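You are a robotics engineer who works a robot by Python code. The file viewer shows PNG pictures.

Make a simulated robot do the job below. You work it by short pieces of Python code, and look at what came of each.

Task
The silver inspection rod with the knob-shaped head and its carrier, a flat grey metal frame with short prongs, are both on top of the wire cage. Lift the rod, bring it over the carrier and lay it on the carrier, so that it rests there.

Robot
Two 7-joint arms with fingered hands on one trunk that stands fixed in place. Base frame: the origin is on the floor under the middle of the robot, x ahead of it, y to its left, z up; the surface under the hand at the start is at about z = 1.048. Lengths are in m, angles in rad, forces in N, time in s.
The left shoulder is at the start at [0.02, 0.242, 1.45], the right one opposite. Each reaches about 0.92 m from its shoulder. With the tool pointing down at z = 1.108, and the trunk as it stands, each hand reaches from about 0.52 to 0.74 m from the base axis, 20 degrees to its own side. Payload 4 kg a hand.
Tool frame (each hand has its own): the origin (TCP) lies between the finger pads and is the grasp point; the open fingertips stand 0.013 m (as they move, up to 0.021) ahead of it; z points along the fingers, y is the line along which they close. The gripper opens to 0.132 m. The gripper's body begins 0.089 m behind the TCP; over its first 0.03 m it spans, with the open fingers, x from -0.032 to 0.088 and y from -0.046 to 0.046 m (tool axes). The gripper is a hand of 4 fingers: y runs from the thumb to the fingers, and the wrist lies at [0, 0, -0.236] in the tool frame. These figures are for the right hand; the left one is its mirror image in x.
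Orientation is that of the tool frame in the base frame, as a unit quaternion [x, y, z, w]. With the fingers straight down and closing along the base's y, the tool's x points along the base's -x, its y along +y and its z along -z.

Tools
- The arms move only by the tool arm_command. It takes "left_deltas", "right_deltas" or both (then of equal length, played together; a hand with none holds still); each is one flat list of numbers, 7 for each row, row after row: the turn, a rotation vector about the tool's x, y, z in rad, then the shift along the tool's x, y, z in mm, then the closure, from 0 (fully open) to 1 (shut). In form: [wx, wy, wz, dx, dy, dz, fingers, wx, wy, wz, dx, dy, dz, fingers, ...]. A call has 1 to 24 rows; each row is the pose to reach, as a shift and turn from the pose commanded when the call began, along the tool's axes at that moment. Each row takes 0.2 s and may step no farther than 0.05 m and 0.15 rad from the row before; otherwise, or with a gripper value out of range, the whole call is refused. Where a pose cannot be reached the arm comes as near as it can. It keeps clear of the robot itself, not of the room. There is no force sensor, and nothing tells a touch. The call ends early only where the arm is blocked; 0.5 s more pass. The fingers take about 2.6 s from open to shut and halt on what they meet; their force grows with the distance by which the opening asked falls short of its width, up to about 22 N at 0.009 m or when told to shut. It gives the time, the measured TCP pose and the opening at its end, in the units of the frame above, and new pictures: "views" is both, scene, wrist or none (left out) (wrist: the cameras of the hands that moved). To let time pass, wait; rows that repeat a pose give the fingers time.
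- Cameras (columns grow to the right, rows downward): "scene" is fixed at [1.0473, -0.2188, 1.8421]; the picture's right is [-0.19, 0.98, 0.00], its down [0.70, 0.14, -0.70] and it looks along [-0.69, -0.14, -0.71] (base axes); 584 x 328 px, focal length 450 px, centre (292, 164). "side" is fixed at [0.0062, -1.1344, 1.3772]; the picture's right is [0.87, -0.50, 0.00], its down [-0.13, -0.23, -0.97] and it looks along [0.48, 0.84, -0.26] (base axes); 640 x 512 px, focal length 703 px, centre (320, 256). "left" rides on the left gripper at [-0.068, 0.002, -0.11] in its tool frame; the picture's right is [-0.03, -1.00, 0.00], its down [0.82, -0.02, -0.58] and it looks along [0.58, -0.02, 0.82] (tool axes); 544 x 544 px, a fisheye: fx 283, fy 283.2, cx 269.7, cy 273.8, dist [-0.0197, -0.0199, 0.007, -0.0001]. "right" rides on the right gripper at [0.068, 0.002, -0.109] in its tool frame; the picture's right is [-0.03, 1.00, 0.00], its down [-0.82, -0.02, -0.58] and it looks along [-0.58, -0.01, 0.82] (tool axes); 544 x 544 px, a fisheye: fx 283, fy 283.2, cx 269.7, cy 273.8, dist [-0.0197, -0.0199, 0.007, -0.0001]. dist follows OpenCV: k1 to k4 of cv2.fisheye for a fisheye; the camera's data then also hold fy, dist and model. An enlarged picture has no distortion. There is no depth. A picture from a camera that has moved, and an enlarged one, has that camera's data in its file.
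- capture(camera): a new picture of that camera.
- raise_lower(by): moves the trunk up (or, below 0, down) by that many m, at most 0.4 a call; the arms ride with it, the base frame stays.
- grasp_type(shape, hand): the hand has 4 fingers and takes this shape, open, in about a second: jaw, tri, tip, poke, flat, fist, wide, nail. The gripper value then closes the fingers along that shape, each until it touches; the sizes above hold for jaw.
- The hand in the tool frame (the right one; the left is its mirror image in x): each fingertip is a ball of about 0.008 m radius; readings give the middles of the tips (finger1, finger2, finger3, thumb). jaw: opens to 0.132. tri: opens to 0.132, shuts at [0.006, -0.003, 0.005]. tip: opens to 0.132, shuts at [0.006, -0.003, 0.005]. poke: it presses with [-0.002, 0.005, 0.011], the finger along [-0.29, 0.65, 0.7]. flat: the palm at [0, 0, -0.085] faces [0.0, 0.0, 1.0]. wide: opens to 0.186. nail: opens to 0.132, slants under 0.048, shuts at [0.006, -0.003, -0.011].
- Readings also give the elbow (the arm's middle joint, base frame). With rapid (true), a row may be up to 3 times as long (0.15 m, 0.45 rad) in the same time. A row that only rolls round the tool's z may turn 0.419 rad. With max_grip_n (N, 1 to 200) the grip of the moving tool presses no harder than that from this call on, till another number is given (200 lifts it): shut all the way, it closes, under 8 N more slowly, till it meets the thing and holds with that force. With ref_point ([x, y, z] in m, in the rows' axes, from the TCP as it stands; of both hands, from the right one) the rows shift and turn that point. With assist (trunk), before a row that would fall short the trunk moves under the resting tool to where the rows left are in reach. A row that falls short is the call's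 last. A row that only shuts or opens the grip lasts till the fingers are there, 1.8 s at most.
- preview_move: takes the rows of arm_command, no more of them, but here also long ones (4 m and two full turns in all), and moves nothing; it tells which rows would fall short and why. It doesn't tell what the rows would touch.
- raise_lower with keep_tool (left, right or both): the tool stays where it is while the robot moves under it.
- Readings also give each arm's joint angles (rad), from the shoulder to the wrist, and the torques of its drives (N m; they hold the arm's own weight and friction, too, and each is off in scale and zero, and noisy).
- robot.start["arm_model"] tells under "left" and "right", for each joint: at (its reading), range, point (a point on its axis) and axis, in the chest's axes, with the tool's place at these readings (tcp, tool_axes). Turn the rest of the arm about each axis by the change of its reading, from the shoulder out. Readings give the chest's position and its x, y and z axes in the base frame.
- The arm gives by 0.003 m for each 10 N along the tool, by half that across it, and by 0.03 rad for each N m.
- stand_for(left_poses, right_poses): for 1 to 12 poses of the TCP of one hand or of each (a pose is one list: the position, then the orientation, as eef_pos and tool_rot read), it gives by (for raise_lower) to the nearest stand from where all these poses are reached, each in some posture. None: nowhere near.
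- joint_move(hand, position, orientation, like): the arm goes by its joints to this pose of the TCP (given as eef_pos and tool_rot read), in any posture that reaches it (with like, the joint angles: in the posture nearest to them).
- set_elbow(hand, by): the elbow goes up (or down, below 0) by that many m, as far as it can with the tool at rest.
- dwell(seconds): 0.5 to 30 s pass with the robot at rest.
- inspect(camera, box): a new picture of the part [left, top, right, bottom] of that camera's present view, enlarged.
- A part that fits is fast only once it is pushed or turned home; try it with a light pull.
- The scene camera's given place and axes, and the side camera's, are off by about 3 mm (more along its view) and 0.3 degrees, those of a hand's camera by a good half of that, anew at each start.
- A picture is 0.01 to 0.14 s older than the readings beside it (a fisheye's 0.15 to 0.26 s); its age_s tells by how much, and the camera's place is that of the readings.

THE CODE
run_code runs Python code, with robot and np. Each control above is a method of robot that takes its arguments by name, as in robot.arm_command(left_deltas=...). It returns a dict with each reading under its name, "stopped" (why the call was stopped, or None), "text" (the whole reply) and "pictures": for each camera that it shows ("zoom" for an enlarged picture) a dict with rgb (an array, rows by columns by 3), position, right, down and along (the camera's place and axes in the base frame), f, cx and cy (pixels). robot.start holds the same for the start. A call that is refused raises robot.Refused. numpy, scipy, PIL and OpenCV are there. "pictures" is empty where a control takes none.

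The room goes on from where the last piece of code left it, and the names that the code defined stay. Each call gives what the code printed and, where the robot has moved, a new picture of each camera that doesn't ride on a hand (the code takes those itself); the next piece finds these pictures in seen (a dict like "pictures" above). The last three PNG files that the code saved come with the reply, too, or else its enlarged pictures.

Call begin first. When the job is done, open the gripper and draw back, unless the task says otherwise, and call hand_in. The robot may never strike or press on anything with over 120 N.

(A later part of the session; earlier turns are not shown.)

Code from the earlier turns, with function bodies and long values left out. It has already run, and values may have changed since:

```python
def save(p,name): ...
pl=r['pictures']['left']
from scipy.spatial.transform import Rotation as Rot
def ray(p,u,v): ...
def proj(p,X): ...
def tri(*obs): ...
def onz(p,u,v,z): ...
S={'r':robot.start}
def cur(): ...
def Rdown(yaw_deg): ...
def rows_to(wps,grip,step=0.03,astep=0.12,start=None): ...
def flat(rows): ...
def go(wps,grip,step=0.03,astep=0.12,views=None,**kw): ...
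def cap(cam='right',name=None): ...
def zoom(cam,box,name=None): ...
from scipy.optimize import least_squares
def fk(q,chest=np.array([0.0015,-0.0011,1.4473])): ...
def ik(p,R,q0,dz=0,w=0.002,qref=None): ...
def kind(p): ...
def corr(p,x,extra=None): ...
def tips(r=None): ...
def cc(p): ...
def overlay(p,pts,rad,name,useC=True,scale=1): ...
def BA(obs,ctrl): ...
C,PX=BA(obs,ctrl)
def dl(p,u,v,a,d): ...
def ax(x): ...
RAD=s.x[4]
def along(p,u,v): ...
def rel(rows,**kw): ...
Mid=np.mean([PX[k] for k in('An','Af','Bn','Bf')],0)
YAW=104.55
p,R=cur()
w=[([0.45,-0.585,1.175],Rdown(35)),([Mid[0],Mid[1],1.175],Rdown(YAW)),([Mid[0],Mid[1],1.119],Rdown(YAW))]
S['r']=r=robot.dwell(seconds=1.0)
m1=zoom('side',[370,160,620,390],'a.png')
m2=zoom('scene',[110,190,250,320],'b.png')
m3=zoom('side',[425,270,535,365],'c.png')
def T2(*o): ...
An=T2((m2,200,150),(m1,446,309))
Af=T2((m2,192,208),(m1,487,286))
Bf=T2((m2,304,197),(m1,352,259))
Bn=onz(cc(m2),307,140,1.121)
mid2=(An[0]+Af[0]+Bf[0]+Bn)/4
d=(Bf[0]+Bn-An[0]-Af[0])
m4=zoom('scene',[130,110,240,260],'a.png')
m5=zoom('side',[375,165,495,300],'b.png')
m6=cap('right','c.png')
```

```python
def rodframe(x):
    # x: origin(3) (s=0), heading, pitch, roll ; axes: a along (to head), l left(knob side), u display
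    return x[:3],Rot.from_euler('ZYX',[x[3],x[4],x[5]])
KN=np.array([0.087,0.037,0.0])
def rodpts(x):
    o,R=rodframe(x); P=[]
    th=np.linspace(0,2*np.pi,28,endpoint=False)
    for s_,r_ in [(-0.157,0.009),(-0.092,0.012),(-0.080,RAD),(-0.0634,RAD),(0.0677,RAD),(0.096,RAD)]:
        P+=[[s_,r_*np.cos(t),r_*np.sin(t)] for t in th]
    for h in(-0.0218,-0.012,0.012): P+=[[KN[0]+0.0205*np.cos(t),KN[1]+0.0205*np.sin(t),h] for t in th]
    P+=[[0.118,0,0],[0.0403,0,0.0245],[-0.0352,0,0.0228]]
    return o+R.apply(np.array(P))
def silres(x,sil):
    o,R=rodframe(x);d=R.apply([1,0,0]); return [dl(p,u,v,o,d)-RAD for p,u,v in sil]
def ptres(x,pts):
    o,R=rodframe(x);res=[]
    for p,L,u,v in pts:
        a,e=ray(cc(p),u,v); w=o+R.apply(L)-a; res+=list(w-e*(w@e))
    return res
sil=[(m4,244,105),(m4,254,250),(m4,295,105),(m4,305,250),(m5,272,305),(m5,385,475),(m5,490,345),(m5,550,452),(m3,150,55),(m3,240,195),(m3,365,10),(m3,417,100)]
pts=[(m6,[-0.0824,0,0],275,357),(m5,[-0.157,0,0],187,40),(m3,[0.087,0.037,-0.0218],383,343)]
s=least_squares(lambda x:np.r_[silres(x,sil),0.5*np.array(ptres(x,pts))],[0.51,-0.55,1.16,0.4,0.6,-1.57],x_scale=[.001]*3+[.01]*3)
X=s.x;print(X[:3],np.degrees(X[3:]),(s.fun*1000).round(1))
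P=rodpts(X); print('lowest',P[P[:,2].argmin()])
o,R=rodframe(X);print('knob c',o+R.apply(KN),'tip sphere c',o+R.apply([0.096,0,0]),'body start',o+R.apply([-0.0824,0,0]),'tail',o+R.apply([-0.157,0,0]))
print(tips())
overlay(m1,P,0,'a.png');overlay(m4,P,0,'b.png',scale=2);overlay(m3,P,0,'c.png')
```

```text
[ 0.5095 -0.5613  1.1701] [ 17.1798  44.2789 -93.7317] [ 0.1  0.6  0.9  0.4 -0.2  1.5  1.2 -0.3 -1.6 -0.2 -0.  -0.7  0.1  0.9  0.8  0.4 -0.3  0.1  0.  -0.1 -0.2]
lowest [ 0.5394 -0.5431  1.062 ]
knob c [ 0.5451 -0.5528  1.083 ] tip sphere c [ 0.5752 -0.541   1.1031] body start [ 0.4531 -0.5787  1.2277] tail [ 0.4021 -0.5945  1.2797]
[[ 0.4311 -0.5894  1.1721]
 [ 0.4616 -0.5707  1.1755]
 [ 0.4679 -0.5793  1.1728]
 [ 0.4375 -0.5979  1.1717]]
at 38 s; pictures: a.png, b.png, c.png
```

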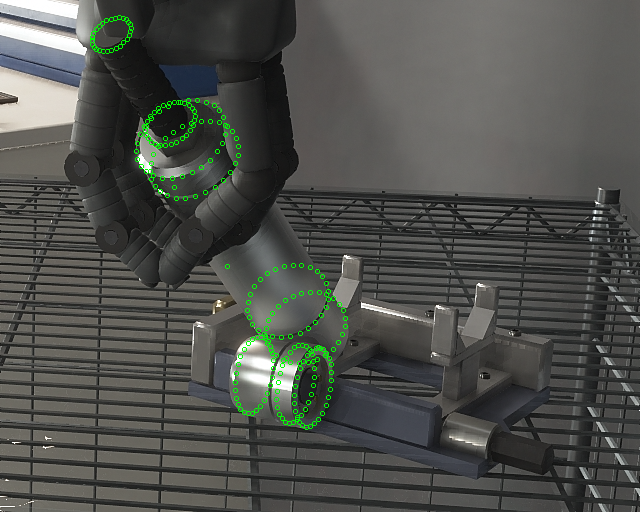

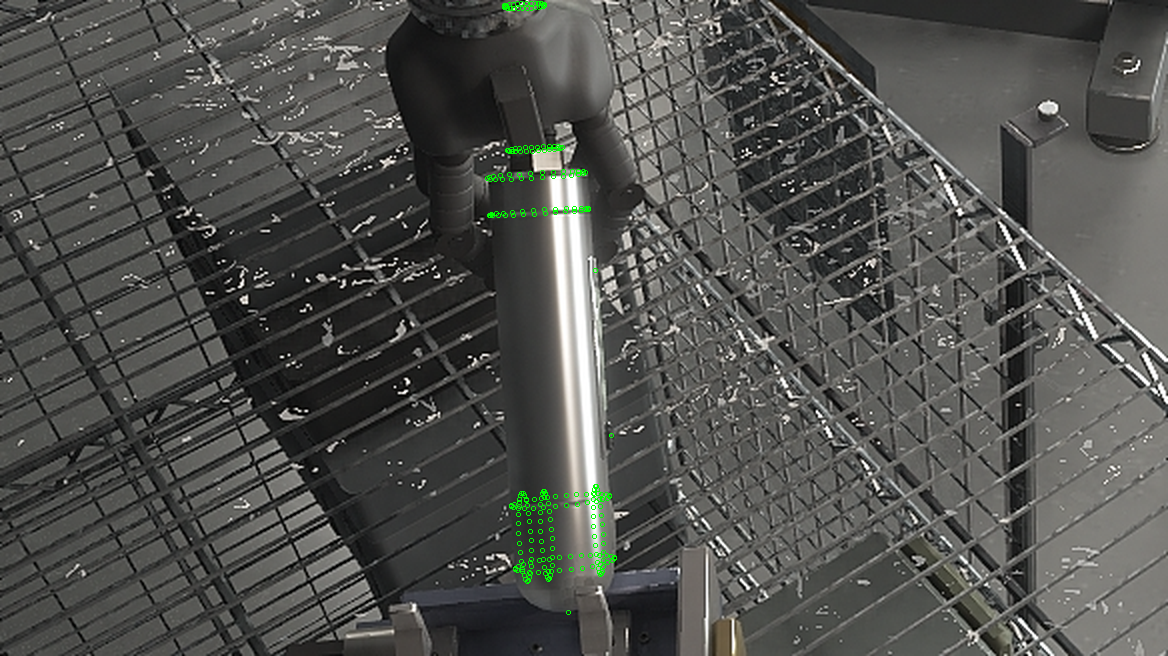

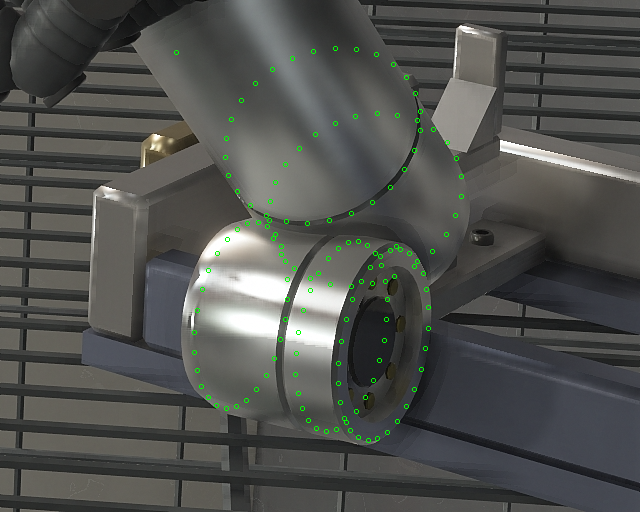

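```python
P0,R0=cur(); hd=np.radians(17.2); eh=np.array([np.cos(hd),np.sin(hd),0])
def chk(names=('a.png','b.png','c.png'),sb=[300,170,620,426],cb=[100,110,280,310]):
    S['r']=r=robot.dwell(seconds=0.6); print('tcp',cur()[0],'open',r['right_opening'],'tau',r['right_joint torques'])
    a=zoom('side',sb,names[0]); b=zoom('scene',cb,names[1]); c=cap('right',names[2]); return a,b,c
r=go([(P0-0.011*eh+[0,0,-0.011],R0),(P0-0.0205*eh+[0,0,-0.023],R0)],1,step=0.003)
k1=chk()
```

```text
stopped None pos [ 0.4296 -0.5917  1.151 ] err [-0.2168 -1.738  -1.8   ] roterr [ 0.0349 -0.1095 -0.362 ] open 0.0018
 q [1.026, 1.4, -1.103, 1.497, -1.655, 1.494, 1.045] tau [8.07, 6.36, 10.6, 0.31, 0.02, 0.1, 0.02] elbow [0.1012, -0.5863, 1.4155]
tcp [ 0.4298 -0.5919  1.1511] open 0.0018 tau [8.25, 6.92, 10.53, 0.38, -0.03, 0.04, 0.04]
at 42 s; pictures: scene, side, a.png, b.png, c.png
```

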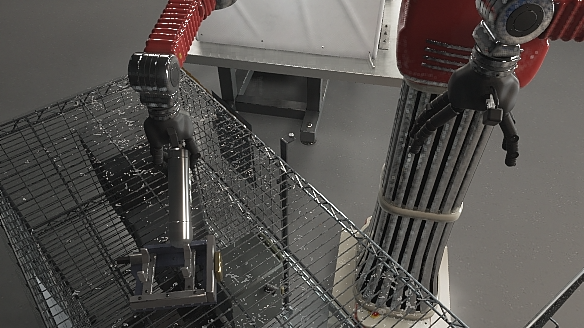

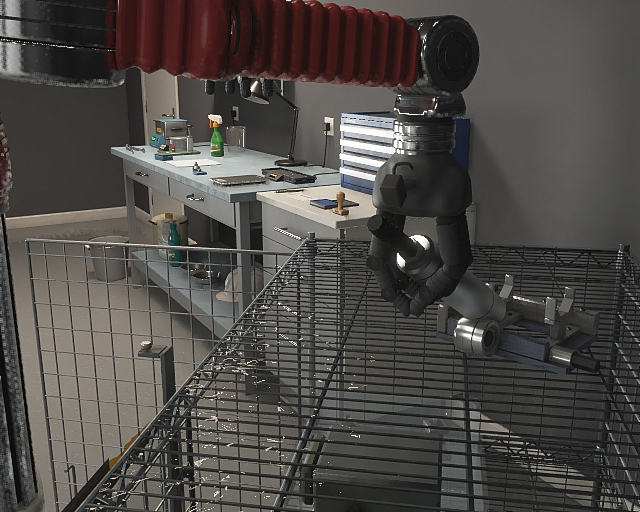

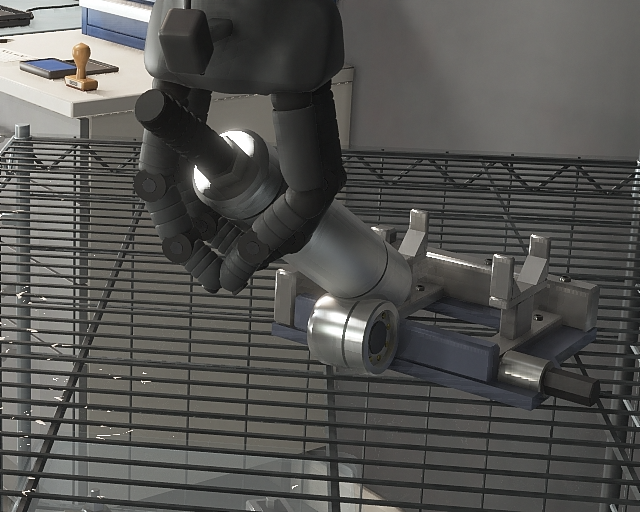

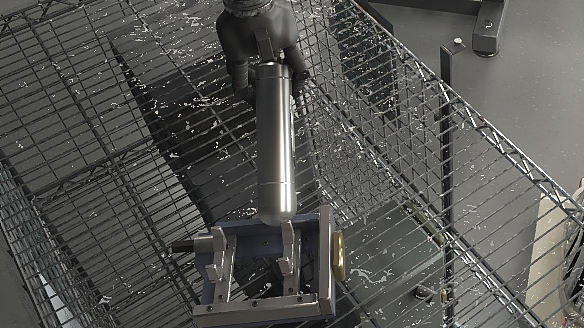

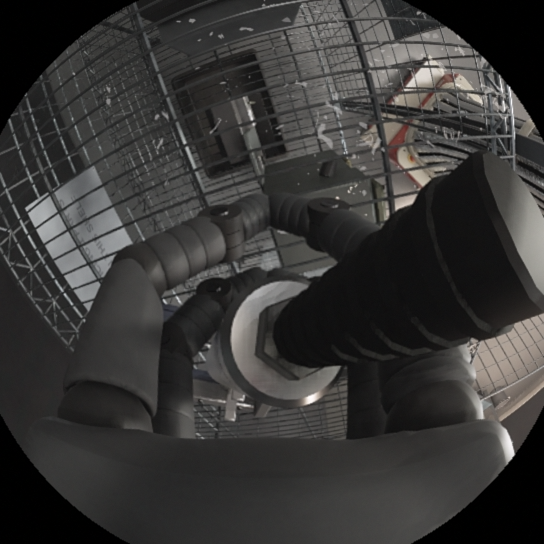

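```python
F0=P0+R0.apply([-0.018,0,0])
def pose(dxi,z,yaw):
    R=Rdown(yaw); F=F0+dxi*eh; p=F-R.apply([-0.018,0,0]); p[2]=z; return (p,R)
r=go([pose(-0.031,1.139,32),pose(-0.039,1.126,27)],1,step=0.003,astep=0.02)
k2=chk()
```

```text
stopped None pos [ 0.4113 -0.5943  1.1272] err [ 0.3242 -0.8383  1.2   ] roterr [-0.0579 -0.2496 -0.1831] open 0.0018
 q [0.96, 1.447, -1.126, 1.539, -1.635, 1.401, 1.178] tau [6.95, 7.82, 9.83, 0.55, 0.02, -0.15, 0.07] elbow [0.0854, -0.5896, 1.4214]
tcp [ 0.4113 -0.5942  1.1271] open 0.0018 tau [7.45, 7.64, 10.1, 0.26, 0.02, -0.04, 0.05]
at 45 s; pictures: scene, side, a.png, b.png, c.png
```

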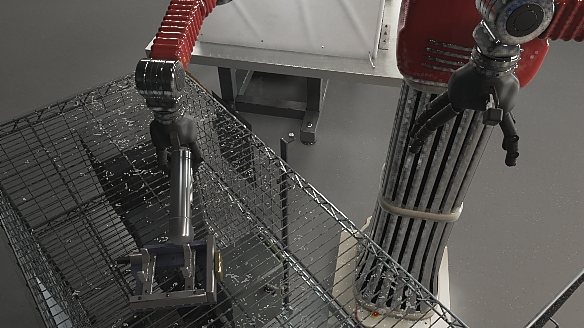

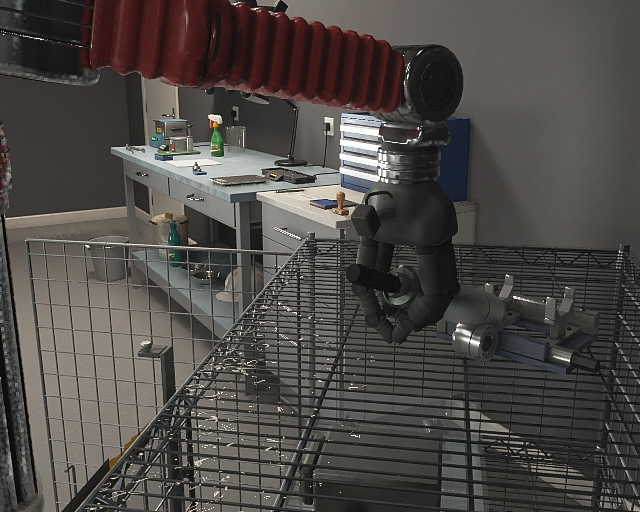

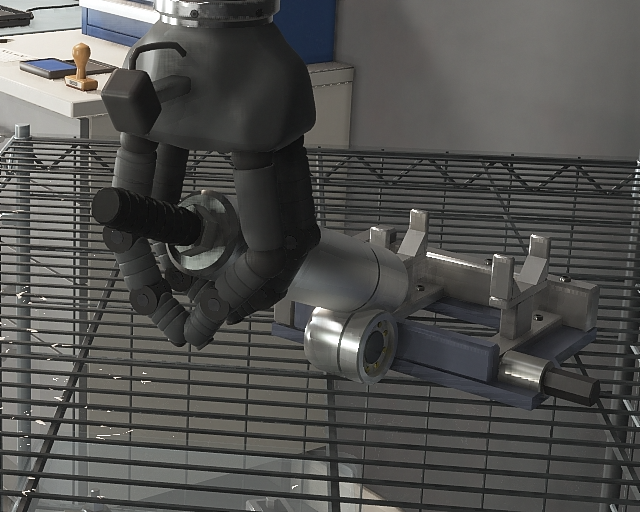

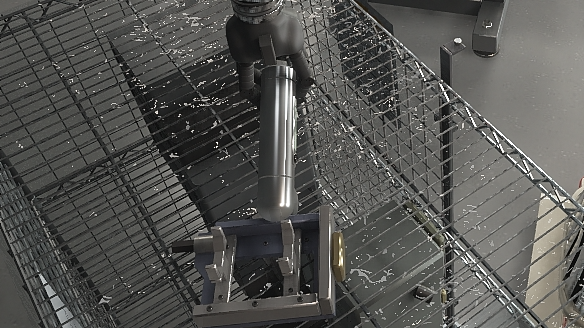

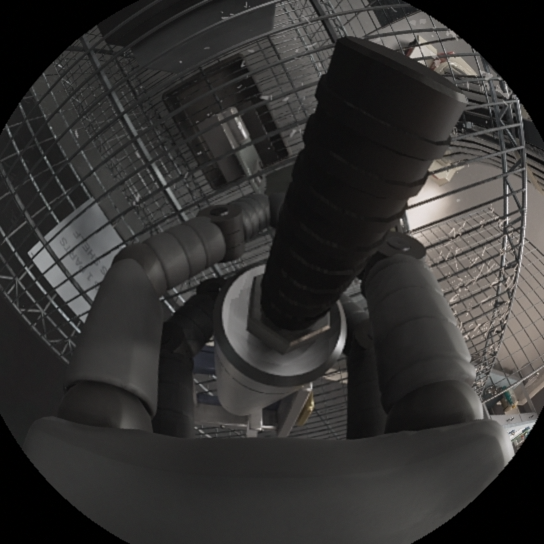

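```python
def fitrod(x0,sil,pts,wp=0.5):
    s=least_squares(lambda x:np.r_[silres(x,sil),wp*np.array(ptres(x,pts))],x0,x_scale=[.001]*3+[.01]*3)
    X=s.x;print('rod',X[:3],'head/pitch/roll',np.degrees(X[3:]),'res',(s.fun*1000).round(1))
    P=rodpts(X);o,R=rodframe(X);print(' lowest',P[P[:,2].argmin()],'knob c',o+R.apply(KN),'sphere c',o+R.apply([0.096,0,0]))
    p,Rt=cur();print(' s=0 in tool',Rt.inv().apply(o-p)*1000,'axis in tool',Rt.inv().apply(R.apply([1,0,0])))
    return X
a,b,c=k2
X=fitrod(X,[(b,261,100),(b,258,185),(b,296,100),(b,297,185),(a,340,235),(a,375,249)],[(a,[-0.157,0,0],106,206),(a,[0.087,0.037,-0.0218],378,347),(c,[-0.0824,0,0],280,322)])
overlay(a,rodpts(X),0,'a.png');overlay(b,rodpts(X),0,'b.png',scale=2)
```

```text
rod [ 0.4787 -0.5694  1.1372] head/pitch/roll [ 16.4227  22.7614 -94.4638] res [ 0.1  1.8  0.2  1.3  0.2 -0.7  0.2  0.1  0.5  0.1 -0.6 -0.9 -0.4 -0.1 -0.4]
 lowest [ 0.5405 -0.5432  1.0483] knob c [ 0.5428 -0.5535  1.0696] sphere c [ 0.5636 -0.5444  1.1001]
 s=0 in tool [-71.2972  -8.8827  -9.8457] axis in tool [-0.9039 -0.1743  0.3907]
at 45 s; pictures: a.png, b.png
```

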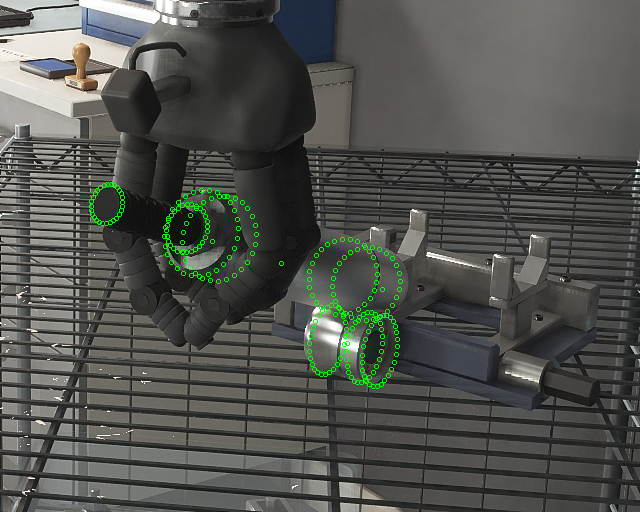

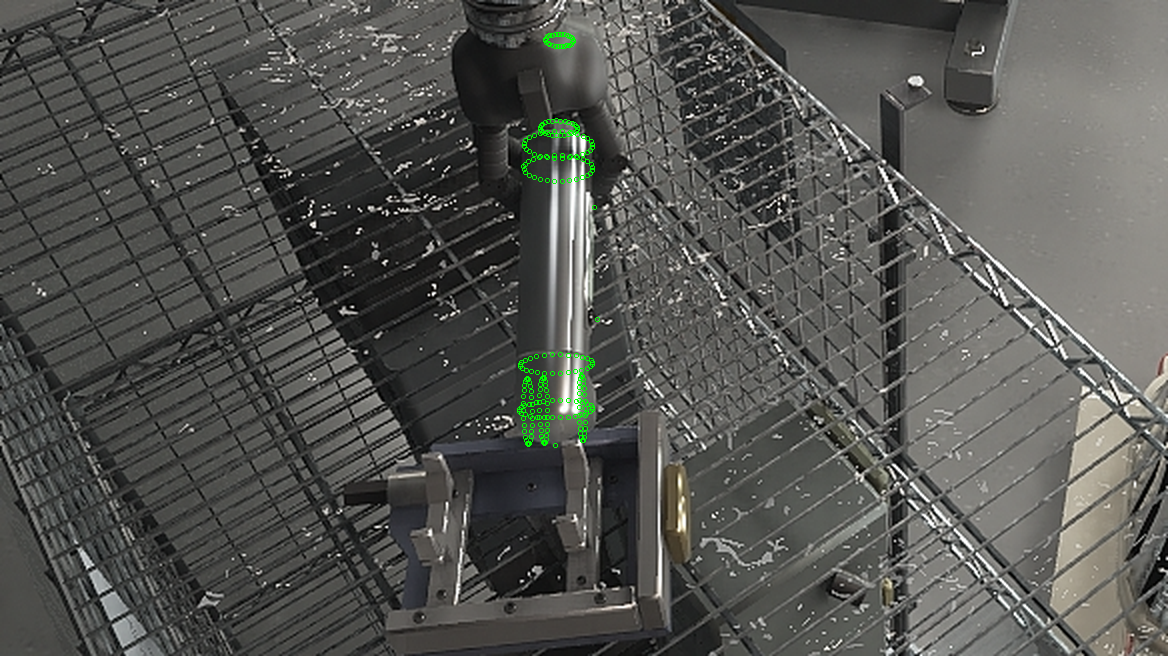

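```python
z1=zoom('side',[425,290,525,370]); overlay(z1,rodpts(X)[6*28:],0,'a.png')
z2=zoom('scene',[145,190,225,260]); overlay(z2,rodpts(X)[6*28:],0,'b.png',scale=2)
z3=zoom('left',[400,60,544,204],'c.png'); print(proj(pl,X[:3]))
```

```text
[547.4317 204.7563]
at 45 s; pictures: a.png, b.png, c.png
```

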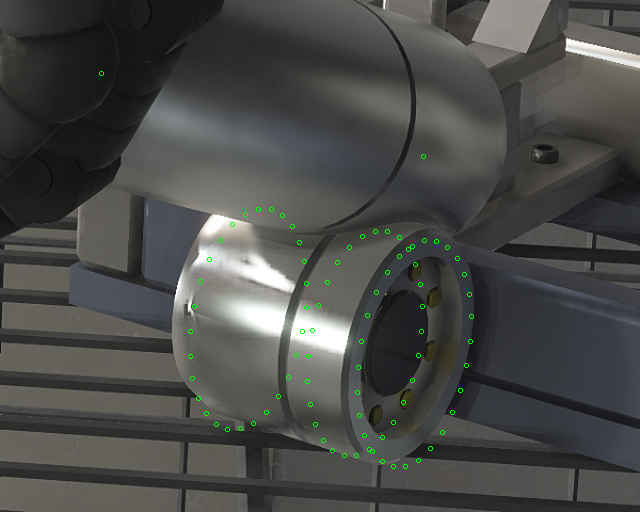

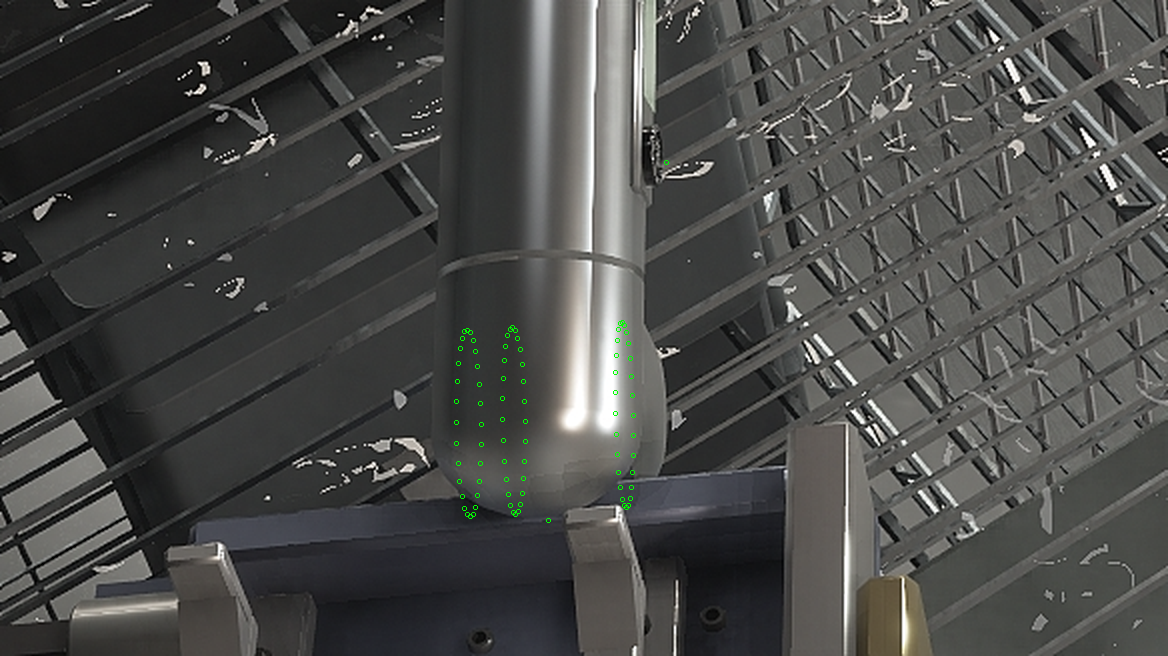

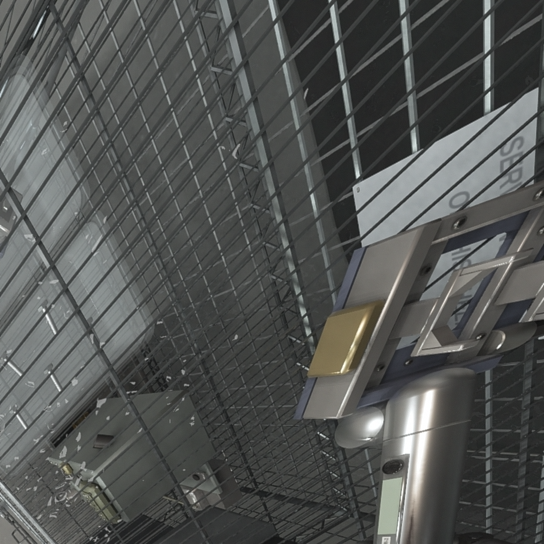

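```python
r=go([pose(-0.048,1.113,22),pose(-0.056,1.099,17)],1,step=0.003,astep=0.02)
k3=chk()
```

```text
stopped None pos [ 0.3935 -0.5947  1.0984] err [-0.0607  0.8796 -0.6   ] roterr [-0.1472  0.2097 -0.1352] open 0.0017
 q [0.899, 1.473, -1.157, 1.567, -1.632, 1.316, 1.36] tau [6.98, 8.54, 10.28, 0.02, -0.02, 0.18, 0.01] elbow [0.0754, -0.5929, 1.424]
tcp [ 0.3936 -0.5947  1.0986] open 0.0017 tau [7.08, 8.4, 10.39, 0.13, -0.05, 0.08, 0.02]
at 49 s; pictures: scene, side, a.png, b.png, c.png
```

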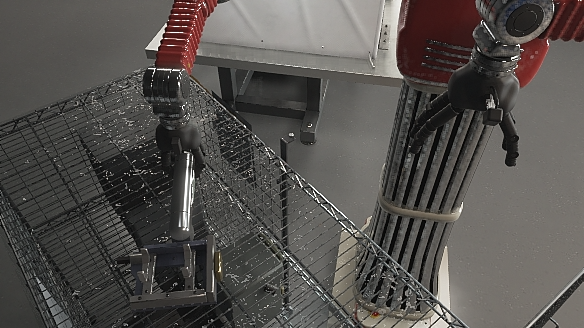

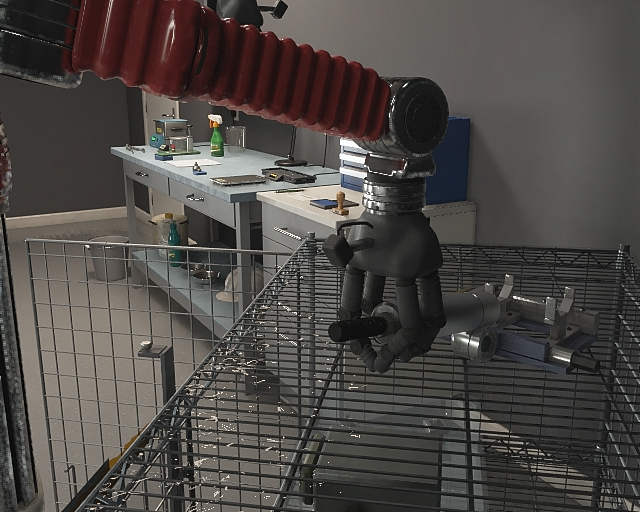

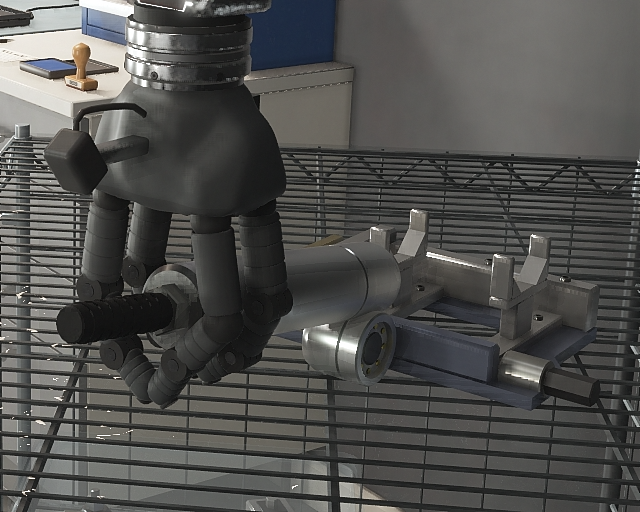

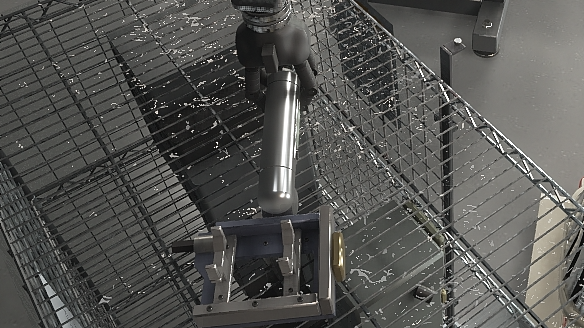

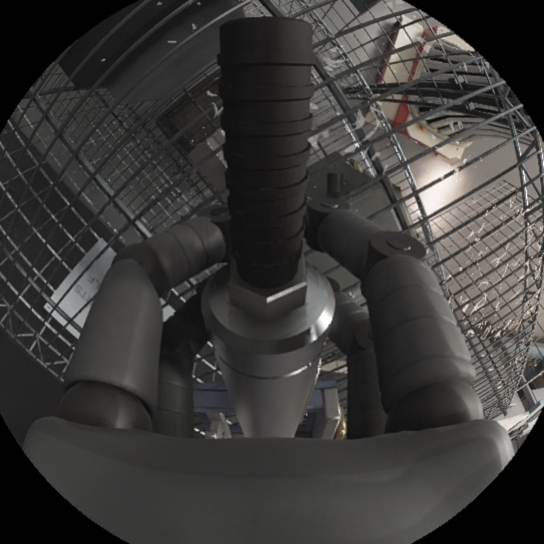

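```python
a,b,c=k3
X=fitrod(X,[(b,265,105),(b,259,185),(b,299,105),(b,293,185),(a,340,246),(a,300,253)],[(a,[-0.157,0,0],71,323),(a,[0.087,0.037,-0.0218],376,349),(c,[-0.0824,0,0],268,298)])
r=go([pose(-0.063,1.086,17),pose(-0.070,1.074,17),pose(-0.085,1.072,17)],1,step=0.003,astep=0.02)
k4=chk()
```

```text
rod [ 0.4679 -0.5744  1.1195] head/pitch/roll [ 15.6475   9.5208 -87.9062] res [ 0.3 -1.4 -0.  -1.4  0.2 -1.3  0.3 -0.3 -0.2  0.  -0.8 -1.5 -0.3 -0.3 -0.3]
 lowest [ 0.551  -0.5716  1.0474] knob c [ 0.5442 -0.5516  1.0686] sphere c [ 0.5591 -0.5488  1.1036]
 s=0 in tool [-76.8552  -2.3976 -21.3398] axis in tool [-0.9868 -0.0261  0.1598]
stopped None pos [ 0.3663 -0.6018  1.0723] err [0.4423 2.3551 0.3   ] roterr [ 0.0339 -0.2266  0.4482] open 0.0004
 q [0.824, 1.531, -1.197, 1.604, -1.611, 1.194, 1.356] tau [5.73, 9.42, 9.85, -0.11, 0.03, 0.17, 0.0] elbow [0.0598, -0.5952, 1.4302]
tcp [ 0.3662 -0.6017  1.0722] open 0.0004 tau [6.21, 9.25, 10.23, -0.01, 0.02, 0.1, 0.05]
at 53 s; pictures: scene, side, a.png, b.png, c.png
```

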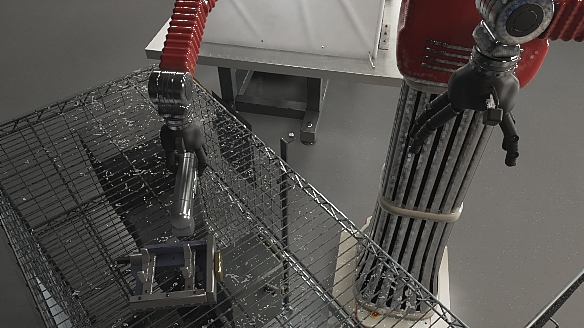

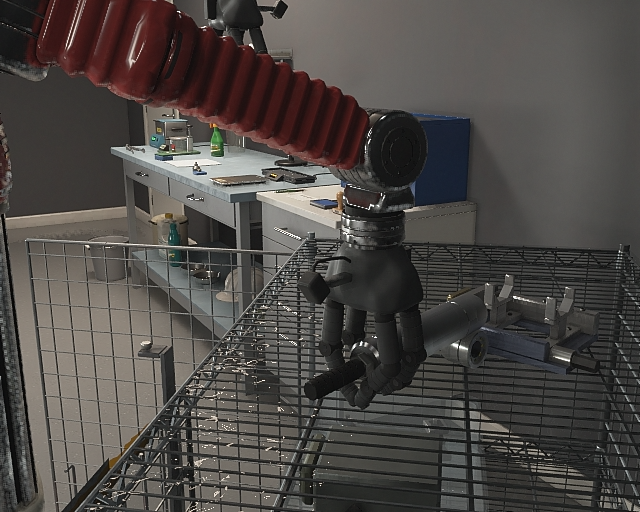

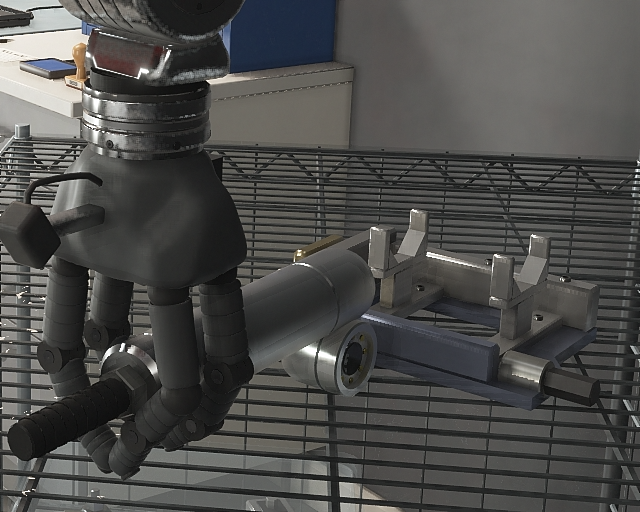

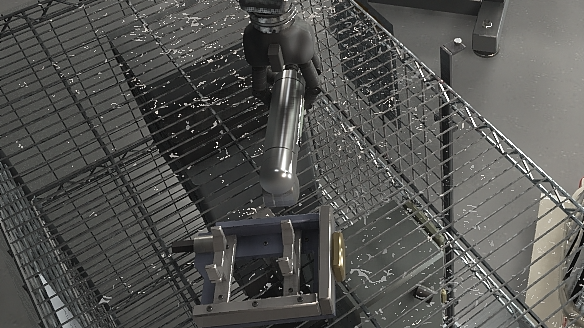

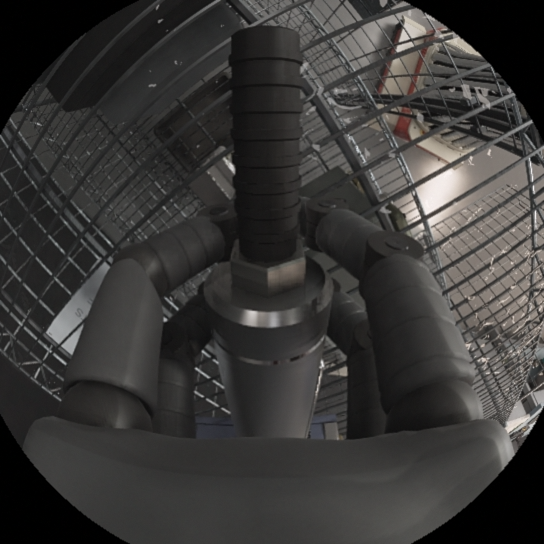

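```python
r=go([pose(-0.135,1.069,17)],1,step=0.003,astep=0.02)
k5=chk(sb=[240,240,560,496],cb=[100,90,280,290])
```

```text
stopped None pos [ 0.3186 -0.6217  1.0677] err [ 0.5062 -2.7595 -1.3   ] roterr [-0.1133 -0.0169 -0.1352] open 0.0001
 q [0.764, 1.651, -1.244, 1.667, -1.553, 1.086, 1.293] tau [4.29, 10.72, 9.37, -0.55, -0.07, 0.2, 0.03] elbow [0.0259, -0.5965, 1.4549]
tcp [ 0.3187 -0.6217  1.0677] open 0.0001 tau [4.74, 10.27, 9.51, -0.27, -0.07, 0.12, 0.03]
at 58 s; pictures: scene, side, a.png, b.png, c.png
```

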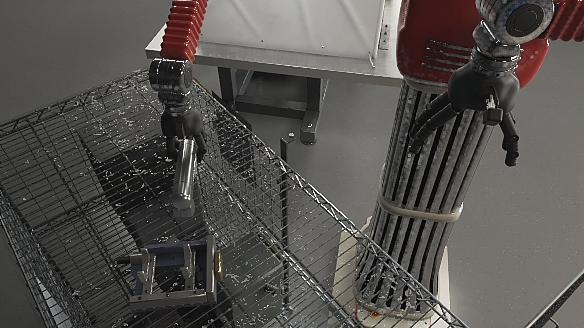

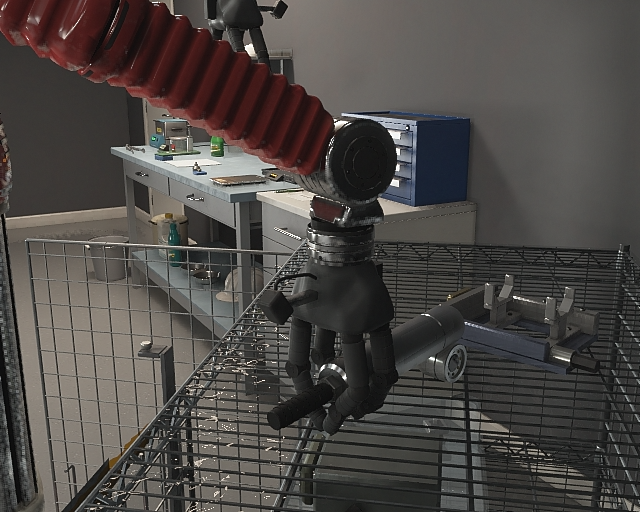

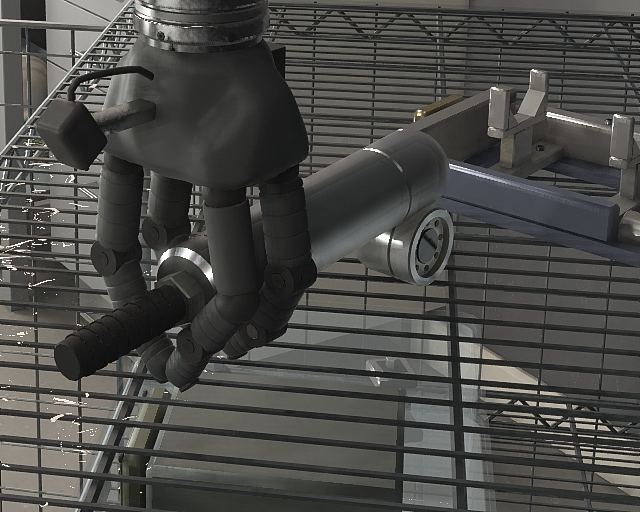

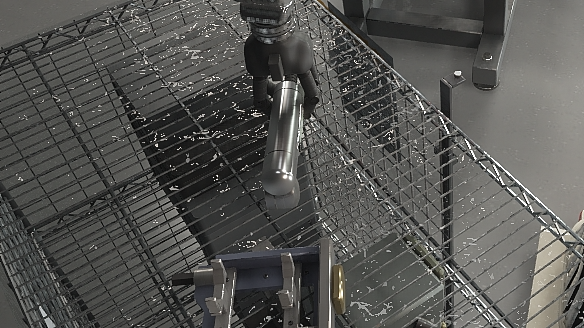

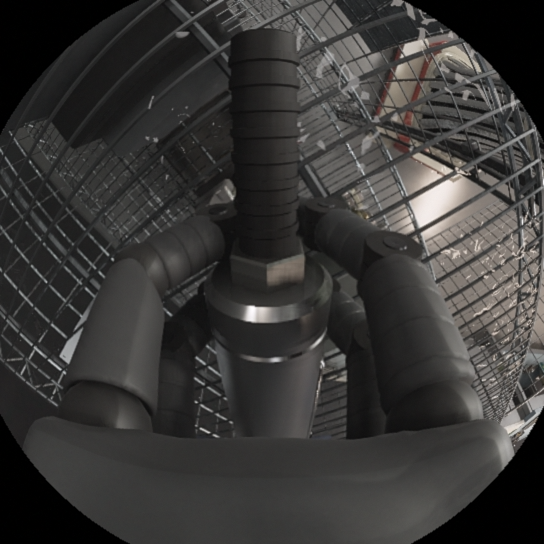

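```python
r=rel([[0,0,0,0,0,2.0,g] for g in np.arange(0.96,0.795,-0.032)])
k6=chk(sb=[240,240,560,496],cb=[100,90,280,290])
print(S['r']['right_fingertips'])
```

```text
stopped None pos [ 0.3202 -0.6209  1.0669] open 0.0292 tau [4.82, 10.56, 9.31, -0.21, 0.0, 0.02, -0.02]
tcp [ 0.3198 -0.6205  1.0665] open 0.027 tau [4.38, 10.34, 9.45, -0.53, 0.11, 0.1, 0.03]
[[0.018, 0.017, 0.0044], [-0.018, 0.0215, 0.0043], [-0.0183, -0.0224, 0.0052], [0.0187, -0.0178, 0.0041]]
at 60 s; pictures: scene, side, a.png, b.png, c.png
```

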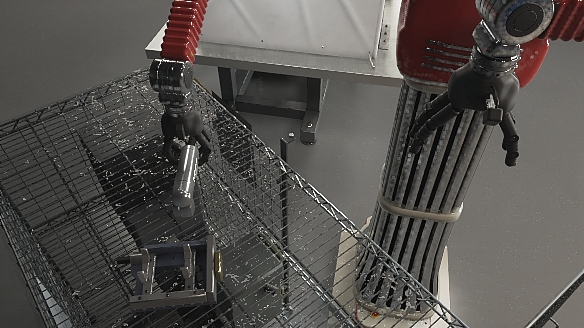

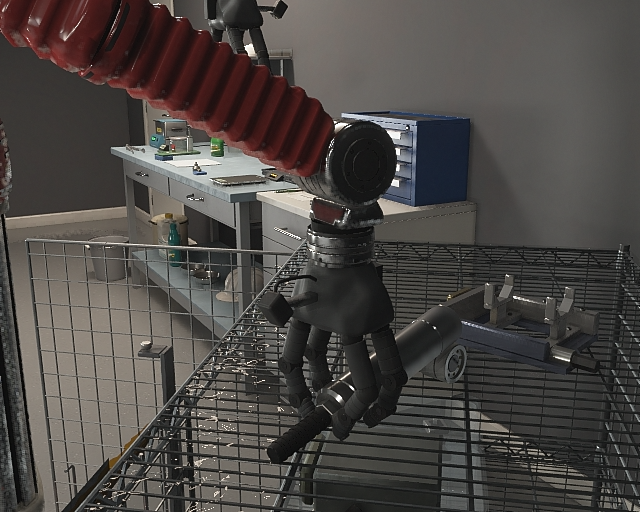

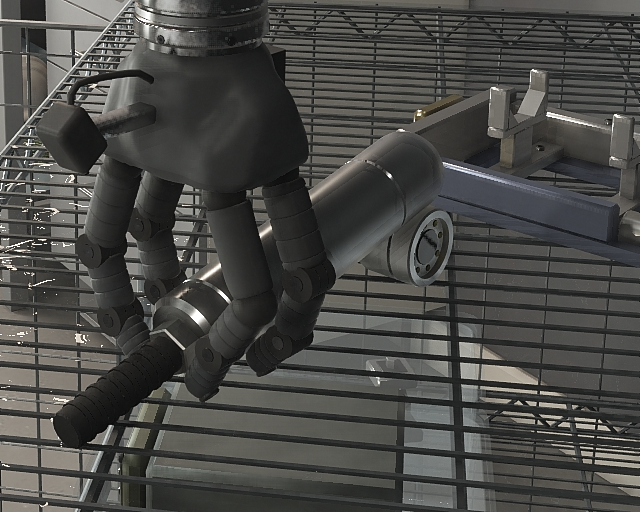

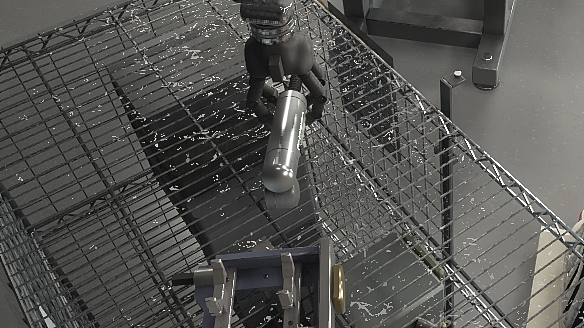

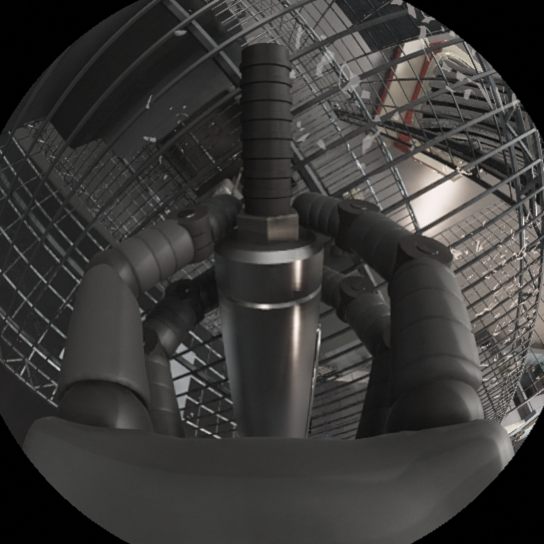

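```python
r=rel([[0,0,0,0,0,0,g] for g in np.arange(0.768,0.53,-0.032)])
k7=chk(sb=[240,240,560,496],cb=[120,110,250,240])
print(S['r']['right_fingertips'])
```

```text
stopped None pos [ 0.319  -0.6231  1.0661] open 0.0598 tau [4.04, 9.28, 8.49, -0.51, 0.02, 0.03, 0.04]
tcp [ 0.319 -0.623  1.066] open 0.0598 tau [4.17, 9.98, 8.59, -0.37, -0.05, 0.09, 0.07]
[[0.0178, 0.0369, 0.0044], [-0.0181, 0.0375, 0.0053], [-0.0181, -0.0374, 0.0055], [0.0185, -0.0385, 0.0051]]
at 65 s; pictures: scene, side, a.png, b.png, c.png
```

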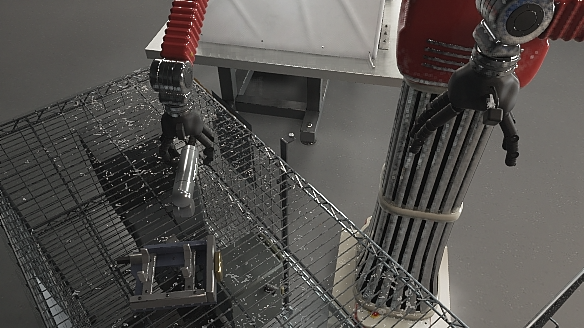

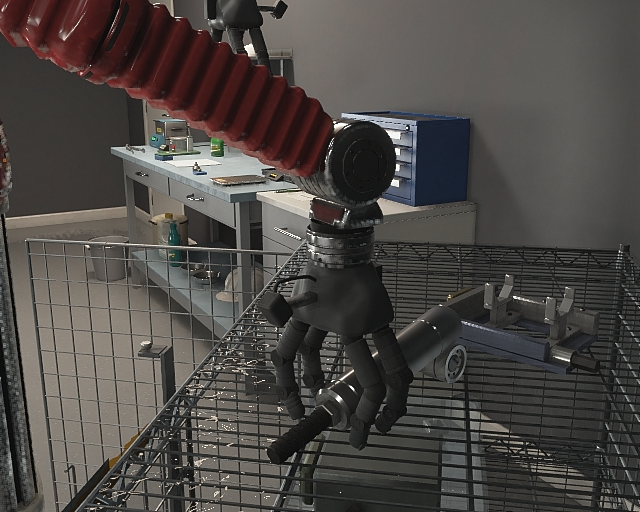

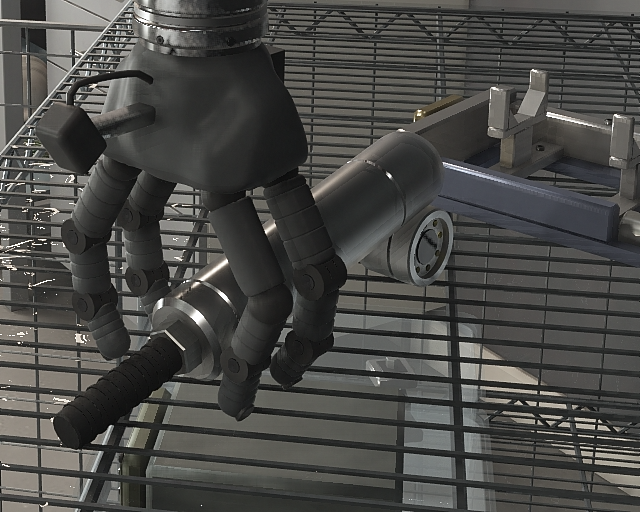

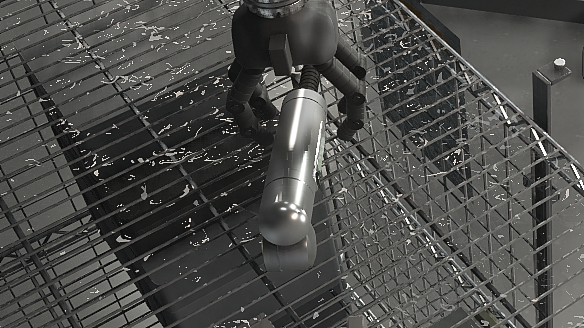

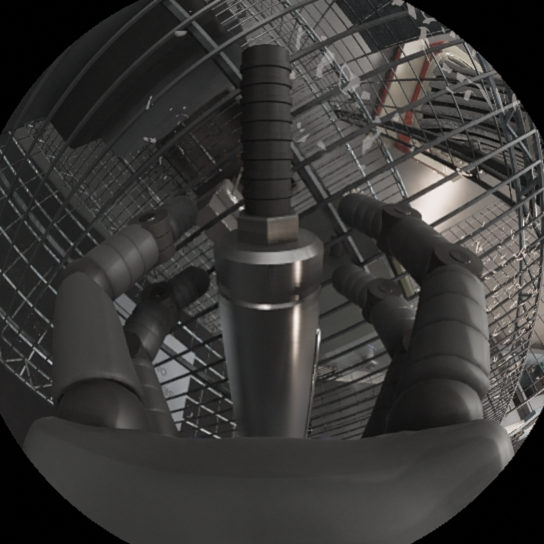

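```python
p,R=cur()
r=go([(p+[0,0,0.07],R),([0.39,-0.60,1.18],Rdown(17))],0.5,step=0.012)
S['r']=robot.dwell(seconds=0.6)
a=zoom('side',[255,290,485,474],'a.png'); b=zoom('scene',[140,125,230,225],'b.png'); c=cap('right','c.png'); k8=(a,b,c)
```

```text
stopped None pos [ 0.3913 -0.5976  1.1793] err [ 1.3  2.4 -0.7] roterr [ 0.2267  0.0339 -0.0219] open 0.066
 q [0.902, 1.532, -0.97, 1.632, -1.604, 1.503, 1.367] tau [6.3, 8.41, 9.79, 0.13, -0.16, 0.16, 0.09] elbow [0.0626, -0.5953, 1.4392]
at 69 s; pictures: scene, side, a.png, b.png, c.png
```

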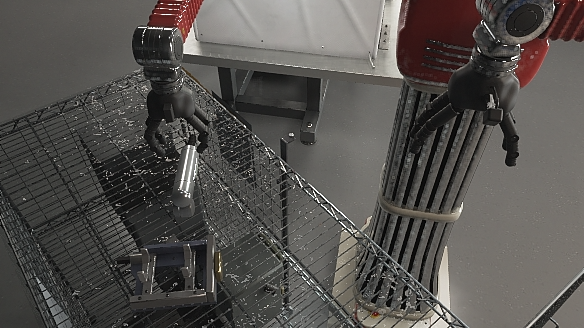

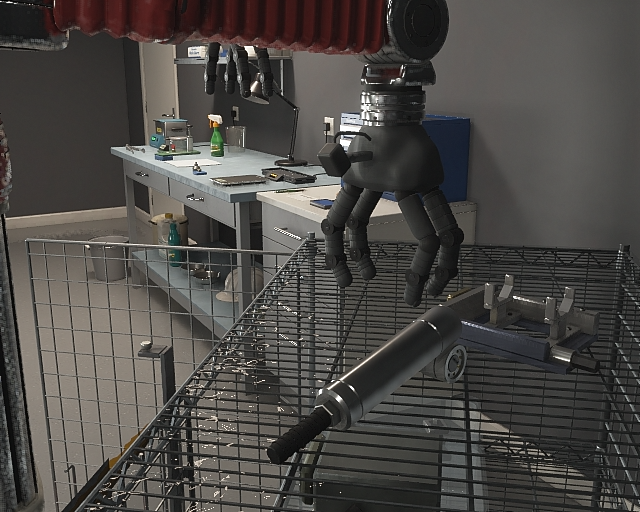

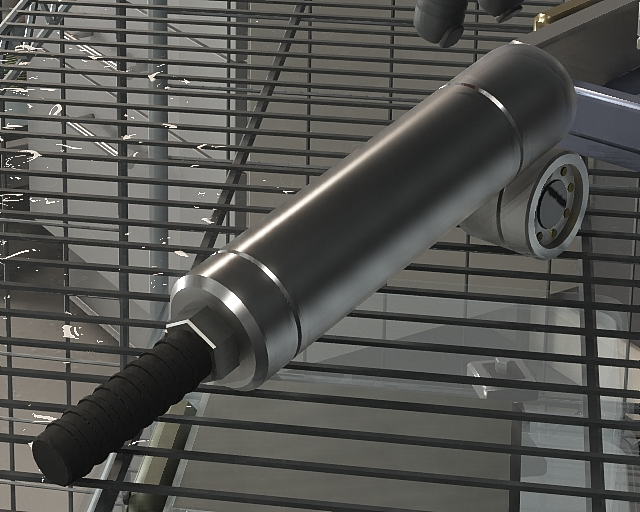

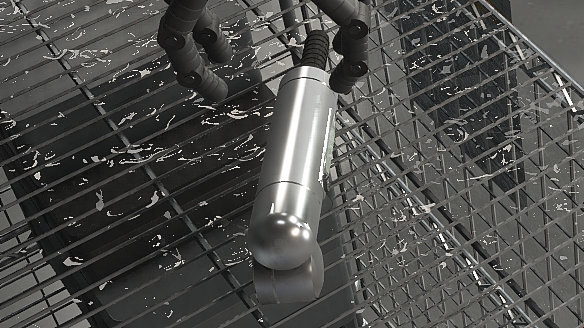

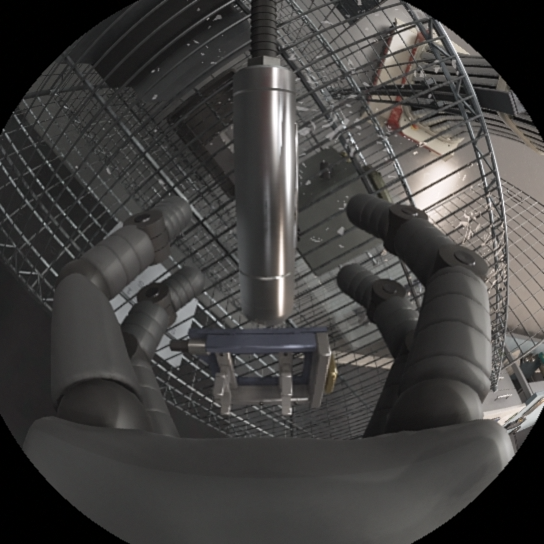

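```python
a,b,c=k8
X=fitrod(X,[(b,276,95),(b,255,195),(b,337,100),(b,322,195),(a,260,220),(a,420,104),(a,330,326),(a,450,226),(c,234,92),(c,295,92),(c,240,273),(c,295,273)],[(a,[-0.157,0,0],50,463),(a,[0.087,0.037,-0.0218],559,206),(a,[-0.0824,0,0],212,337),(b,[0.096,0,0],282,236)])
overlay(a,rodpts(X),0,'a.png');overlay(c,rodpts(X),0,'b.png',scale=2)
Xs=X.copy()
def handR(heading,pitch,tilt):  # tilt: roll about the rod axis (to head); + rolls the rod towards display-up
    return Rot.from_euler('ZYX',[heading,pitch,tilt],degrees=True)*Rot.from_quat([0,1,0,0])
o,Rr=rodframe(X); Gs=o+Rr.apply([0.015,0,0]); H=np.degrees(X[3]); PI=np.degrees(X[4])
q=np.array(S['r']['right_joint angles'])
for t,z,pi in [(0,1.09,PI),(-30,1.09,PI),(-55,1.09,PI),(-20,1.1,0),(10,1.1,0),(35,1.075,0)]:
    q,e,el=ik(np.array([Gs[0],Gs[1],z]),handR(H,pi,t),q,0,w=0.001); print(t,q.round(2),round(e*1000,1),el,'wrist',np.array([Gs[0],Gs[1],z])+handR(H,pi,t).apply([0,0,-0.236]))
```

```text
rod [ 0.386  -0.6012  1.0895] head/pitch/roll [ 16.6388 -11.5101 -90.7249] res [ 1.4  1.  -0.8 -1.2 -0.7 -1.2 -0.1 -0.6 -1.9  0.9 -1.4  1.  -0.   0.1  0.2  0.  -0.1 -0.1 -0.   0.1  0.2 -0.2  0.3  0. ]
 lowest [ 0.2403 -0.6449  1.0494] knob c [ 0.4749 -0.5751  1.0706] sphere c [ 0.4761 -0.5743  1.1087]
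 s=0 in tool [ 4.6082 -3.3826 89.199 ] axis in tool [-0.9797 -0.0097 -0.2004]
0 [ 0.75  1.57 -1.12  1.63 -1.54  1.01  1.31] 0.0 [ 0.0488 -0.5971  1.4383] wrist [ 0.3549 -0.6105  1.3213]
-30 [ 0.7   1.56 -1.17  1.97 -2.39  1.12  2.06] 0.0 [ 0.0496 -0.5968  1.4326] wrist [ 0.3272 -0.4956  1.2903]
-55 [ 1.29  1.38 -1.98  2.02 -2.86  1.5   2.47] 0.1 [ 0.1079 -0.5854  1.4109] wrist [ 0.3188 -0.4195  1.2226]
-20 [ 1.45  1.49 -1.81  1.81 -2.04  1.27  1.74] 0.0 [ 0.078  -0.5934  1.4346] wrist [ 0.3769 -0.5197  1.3218]
10 [ 1.41  1.42 -1.72  1.37 -1.36  1.33  1.18] 0.0 [ 0.1027 -0.5882  1.4307] wrist [ 0.4118 -0.6363  1.3324]
35 [ 1.17  1.13 -1.59  0.65 -0.95  1.67  0.71] 0.0 [ 0.1861 -0.5494  1.3784] wrist [ 0.4388 -0.7267  1.2683]
at 69 s; pictures: a.png, b.png
```

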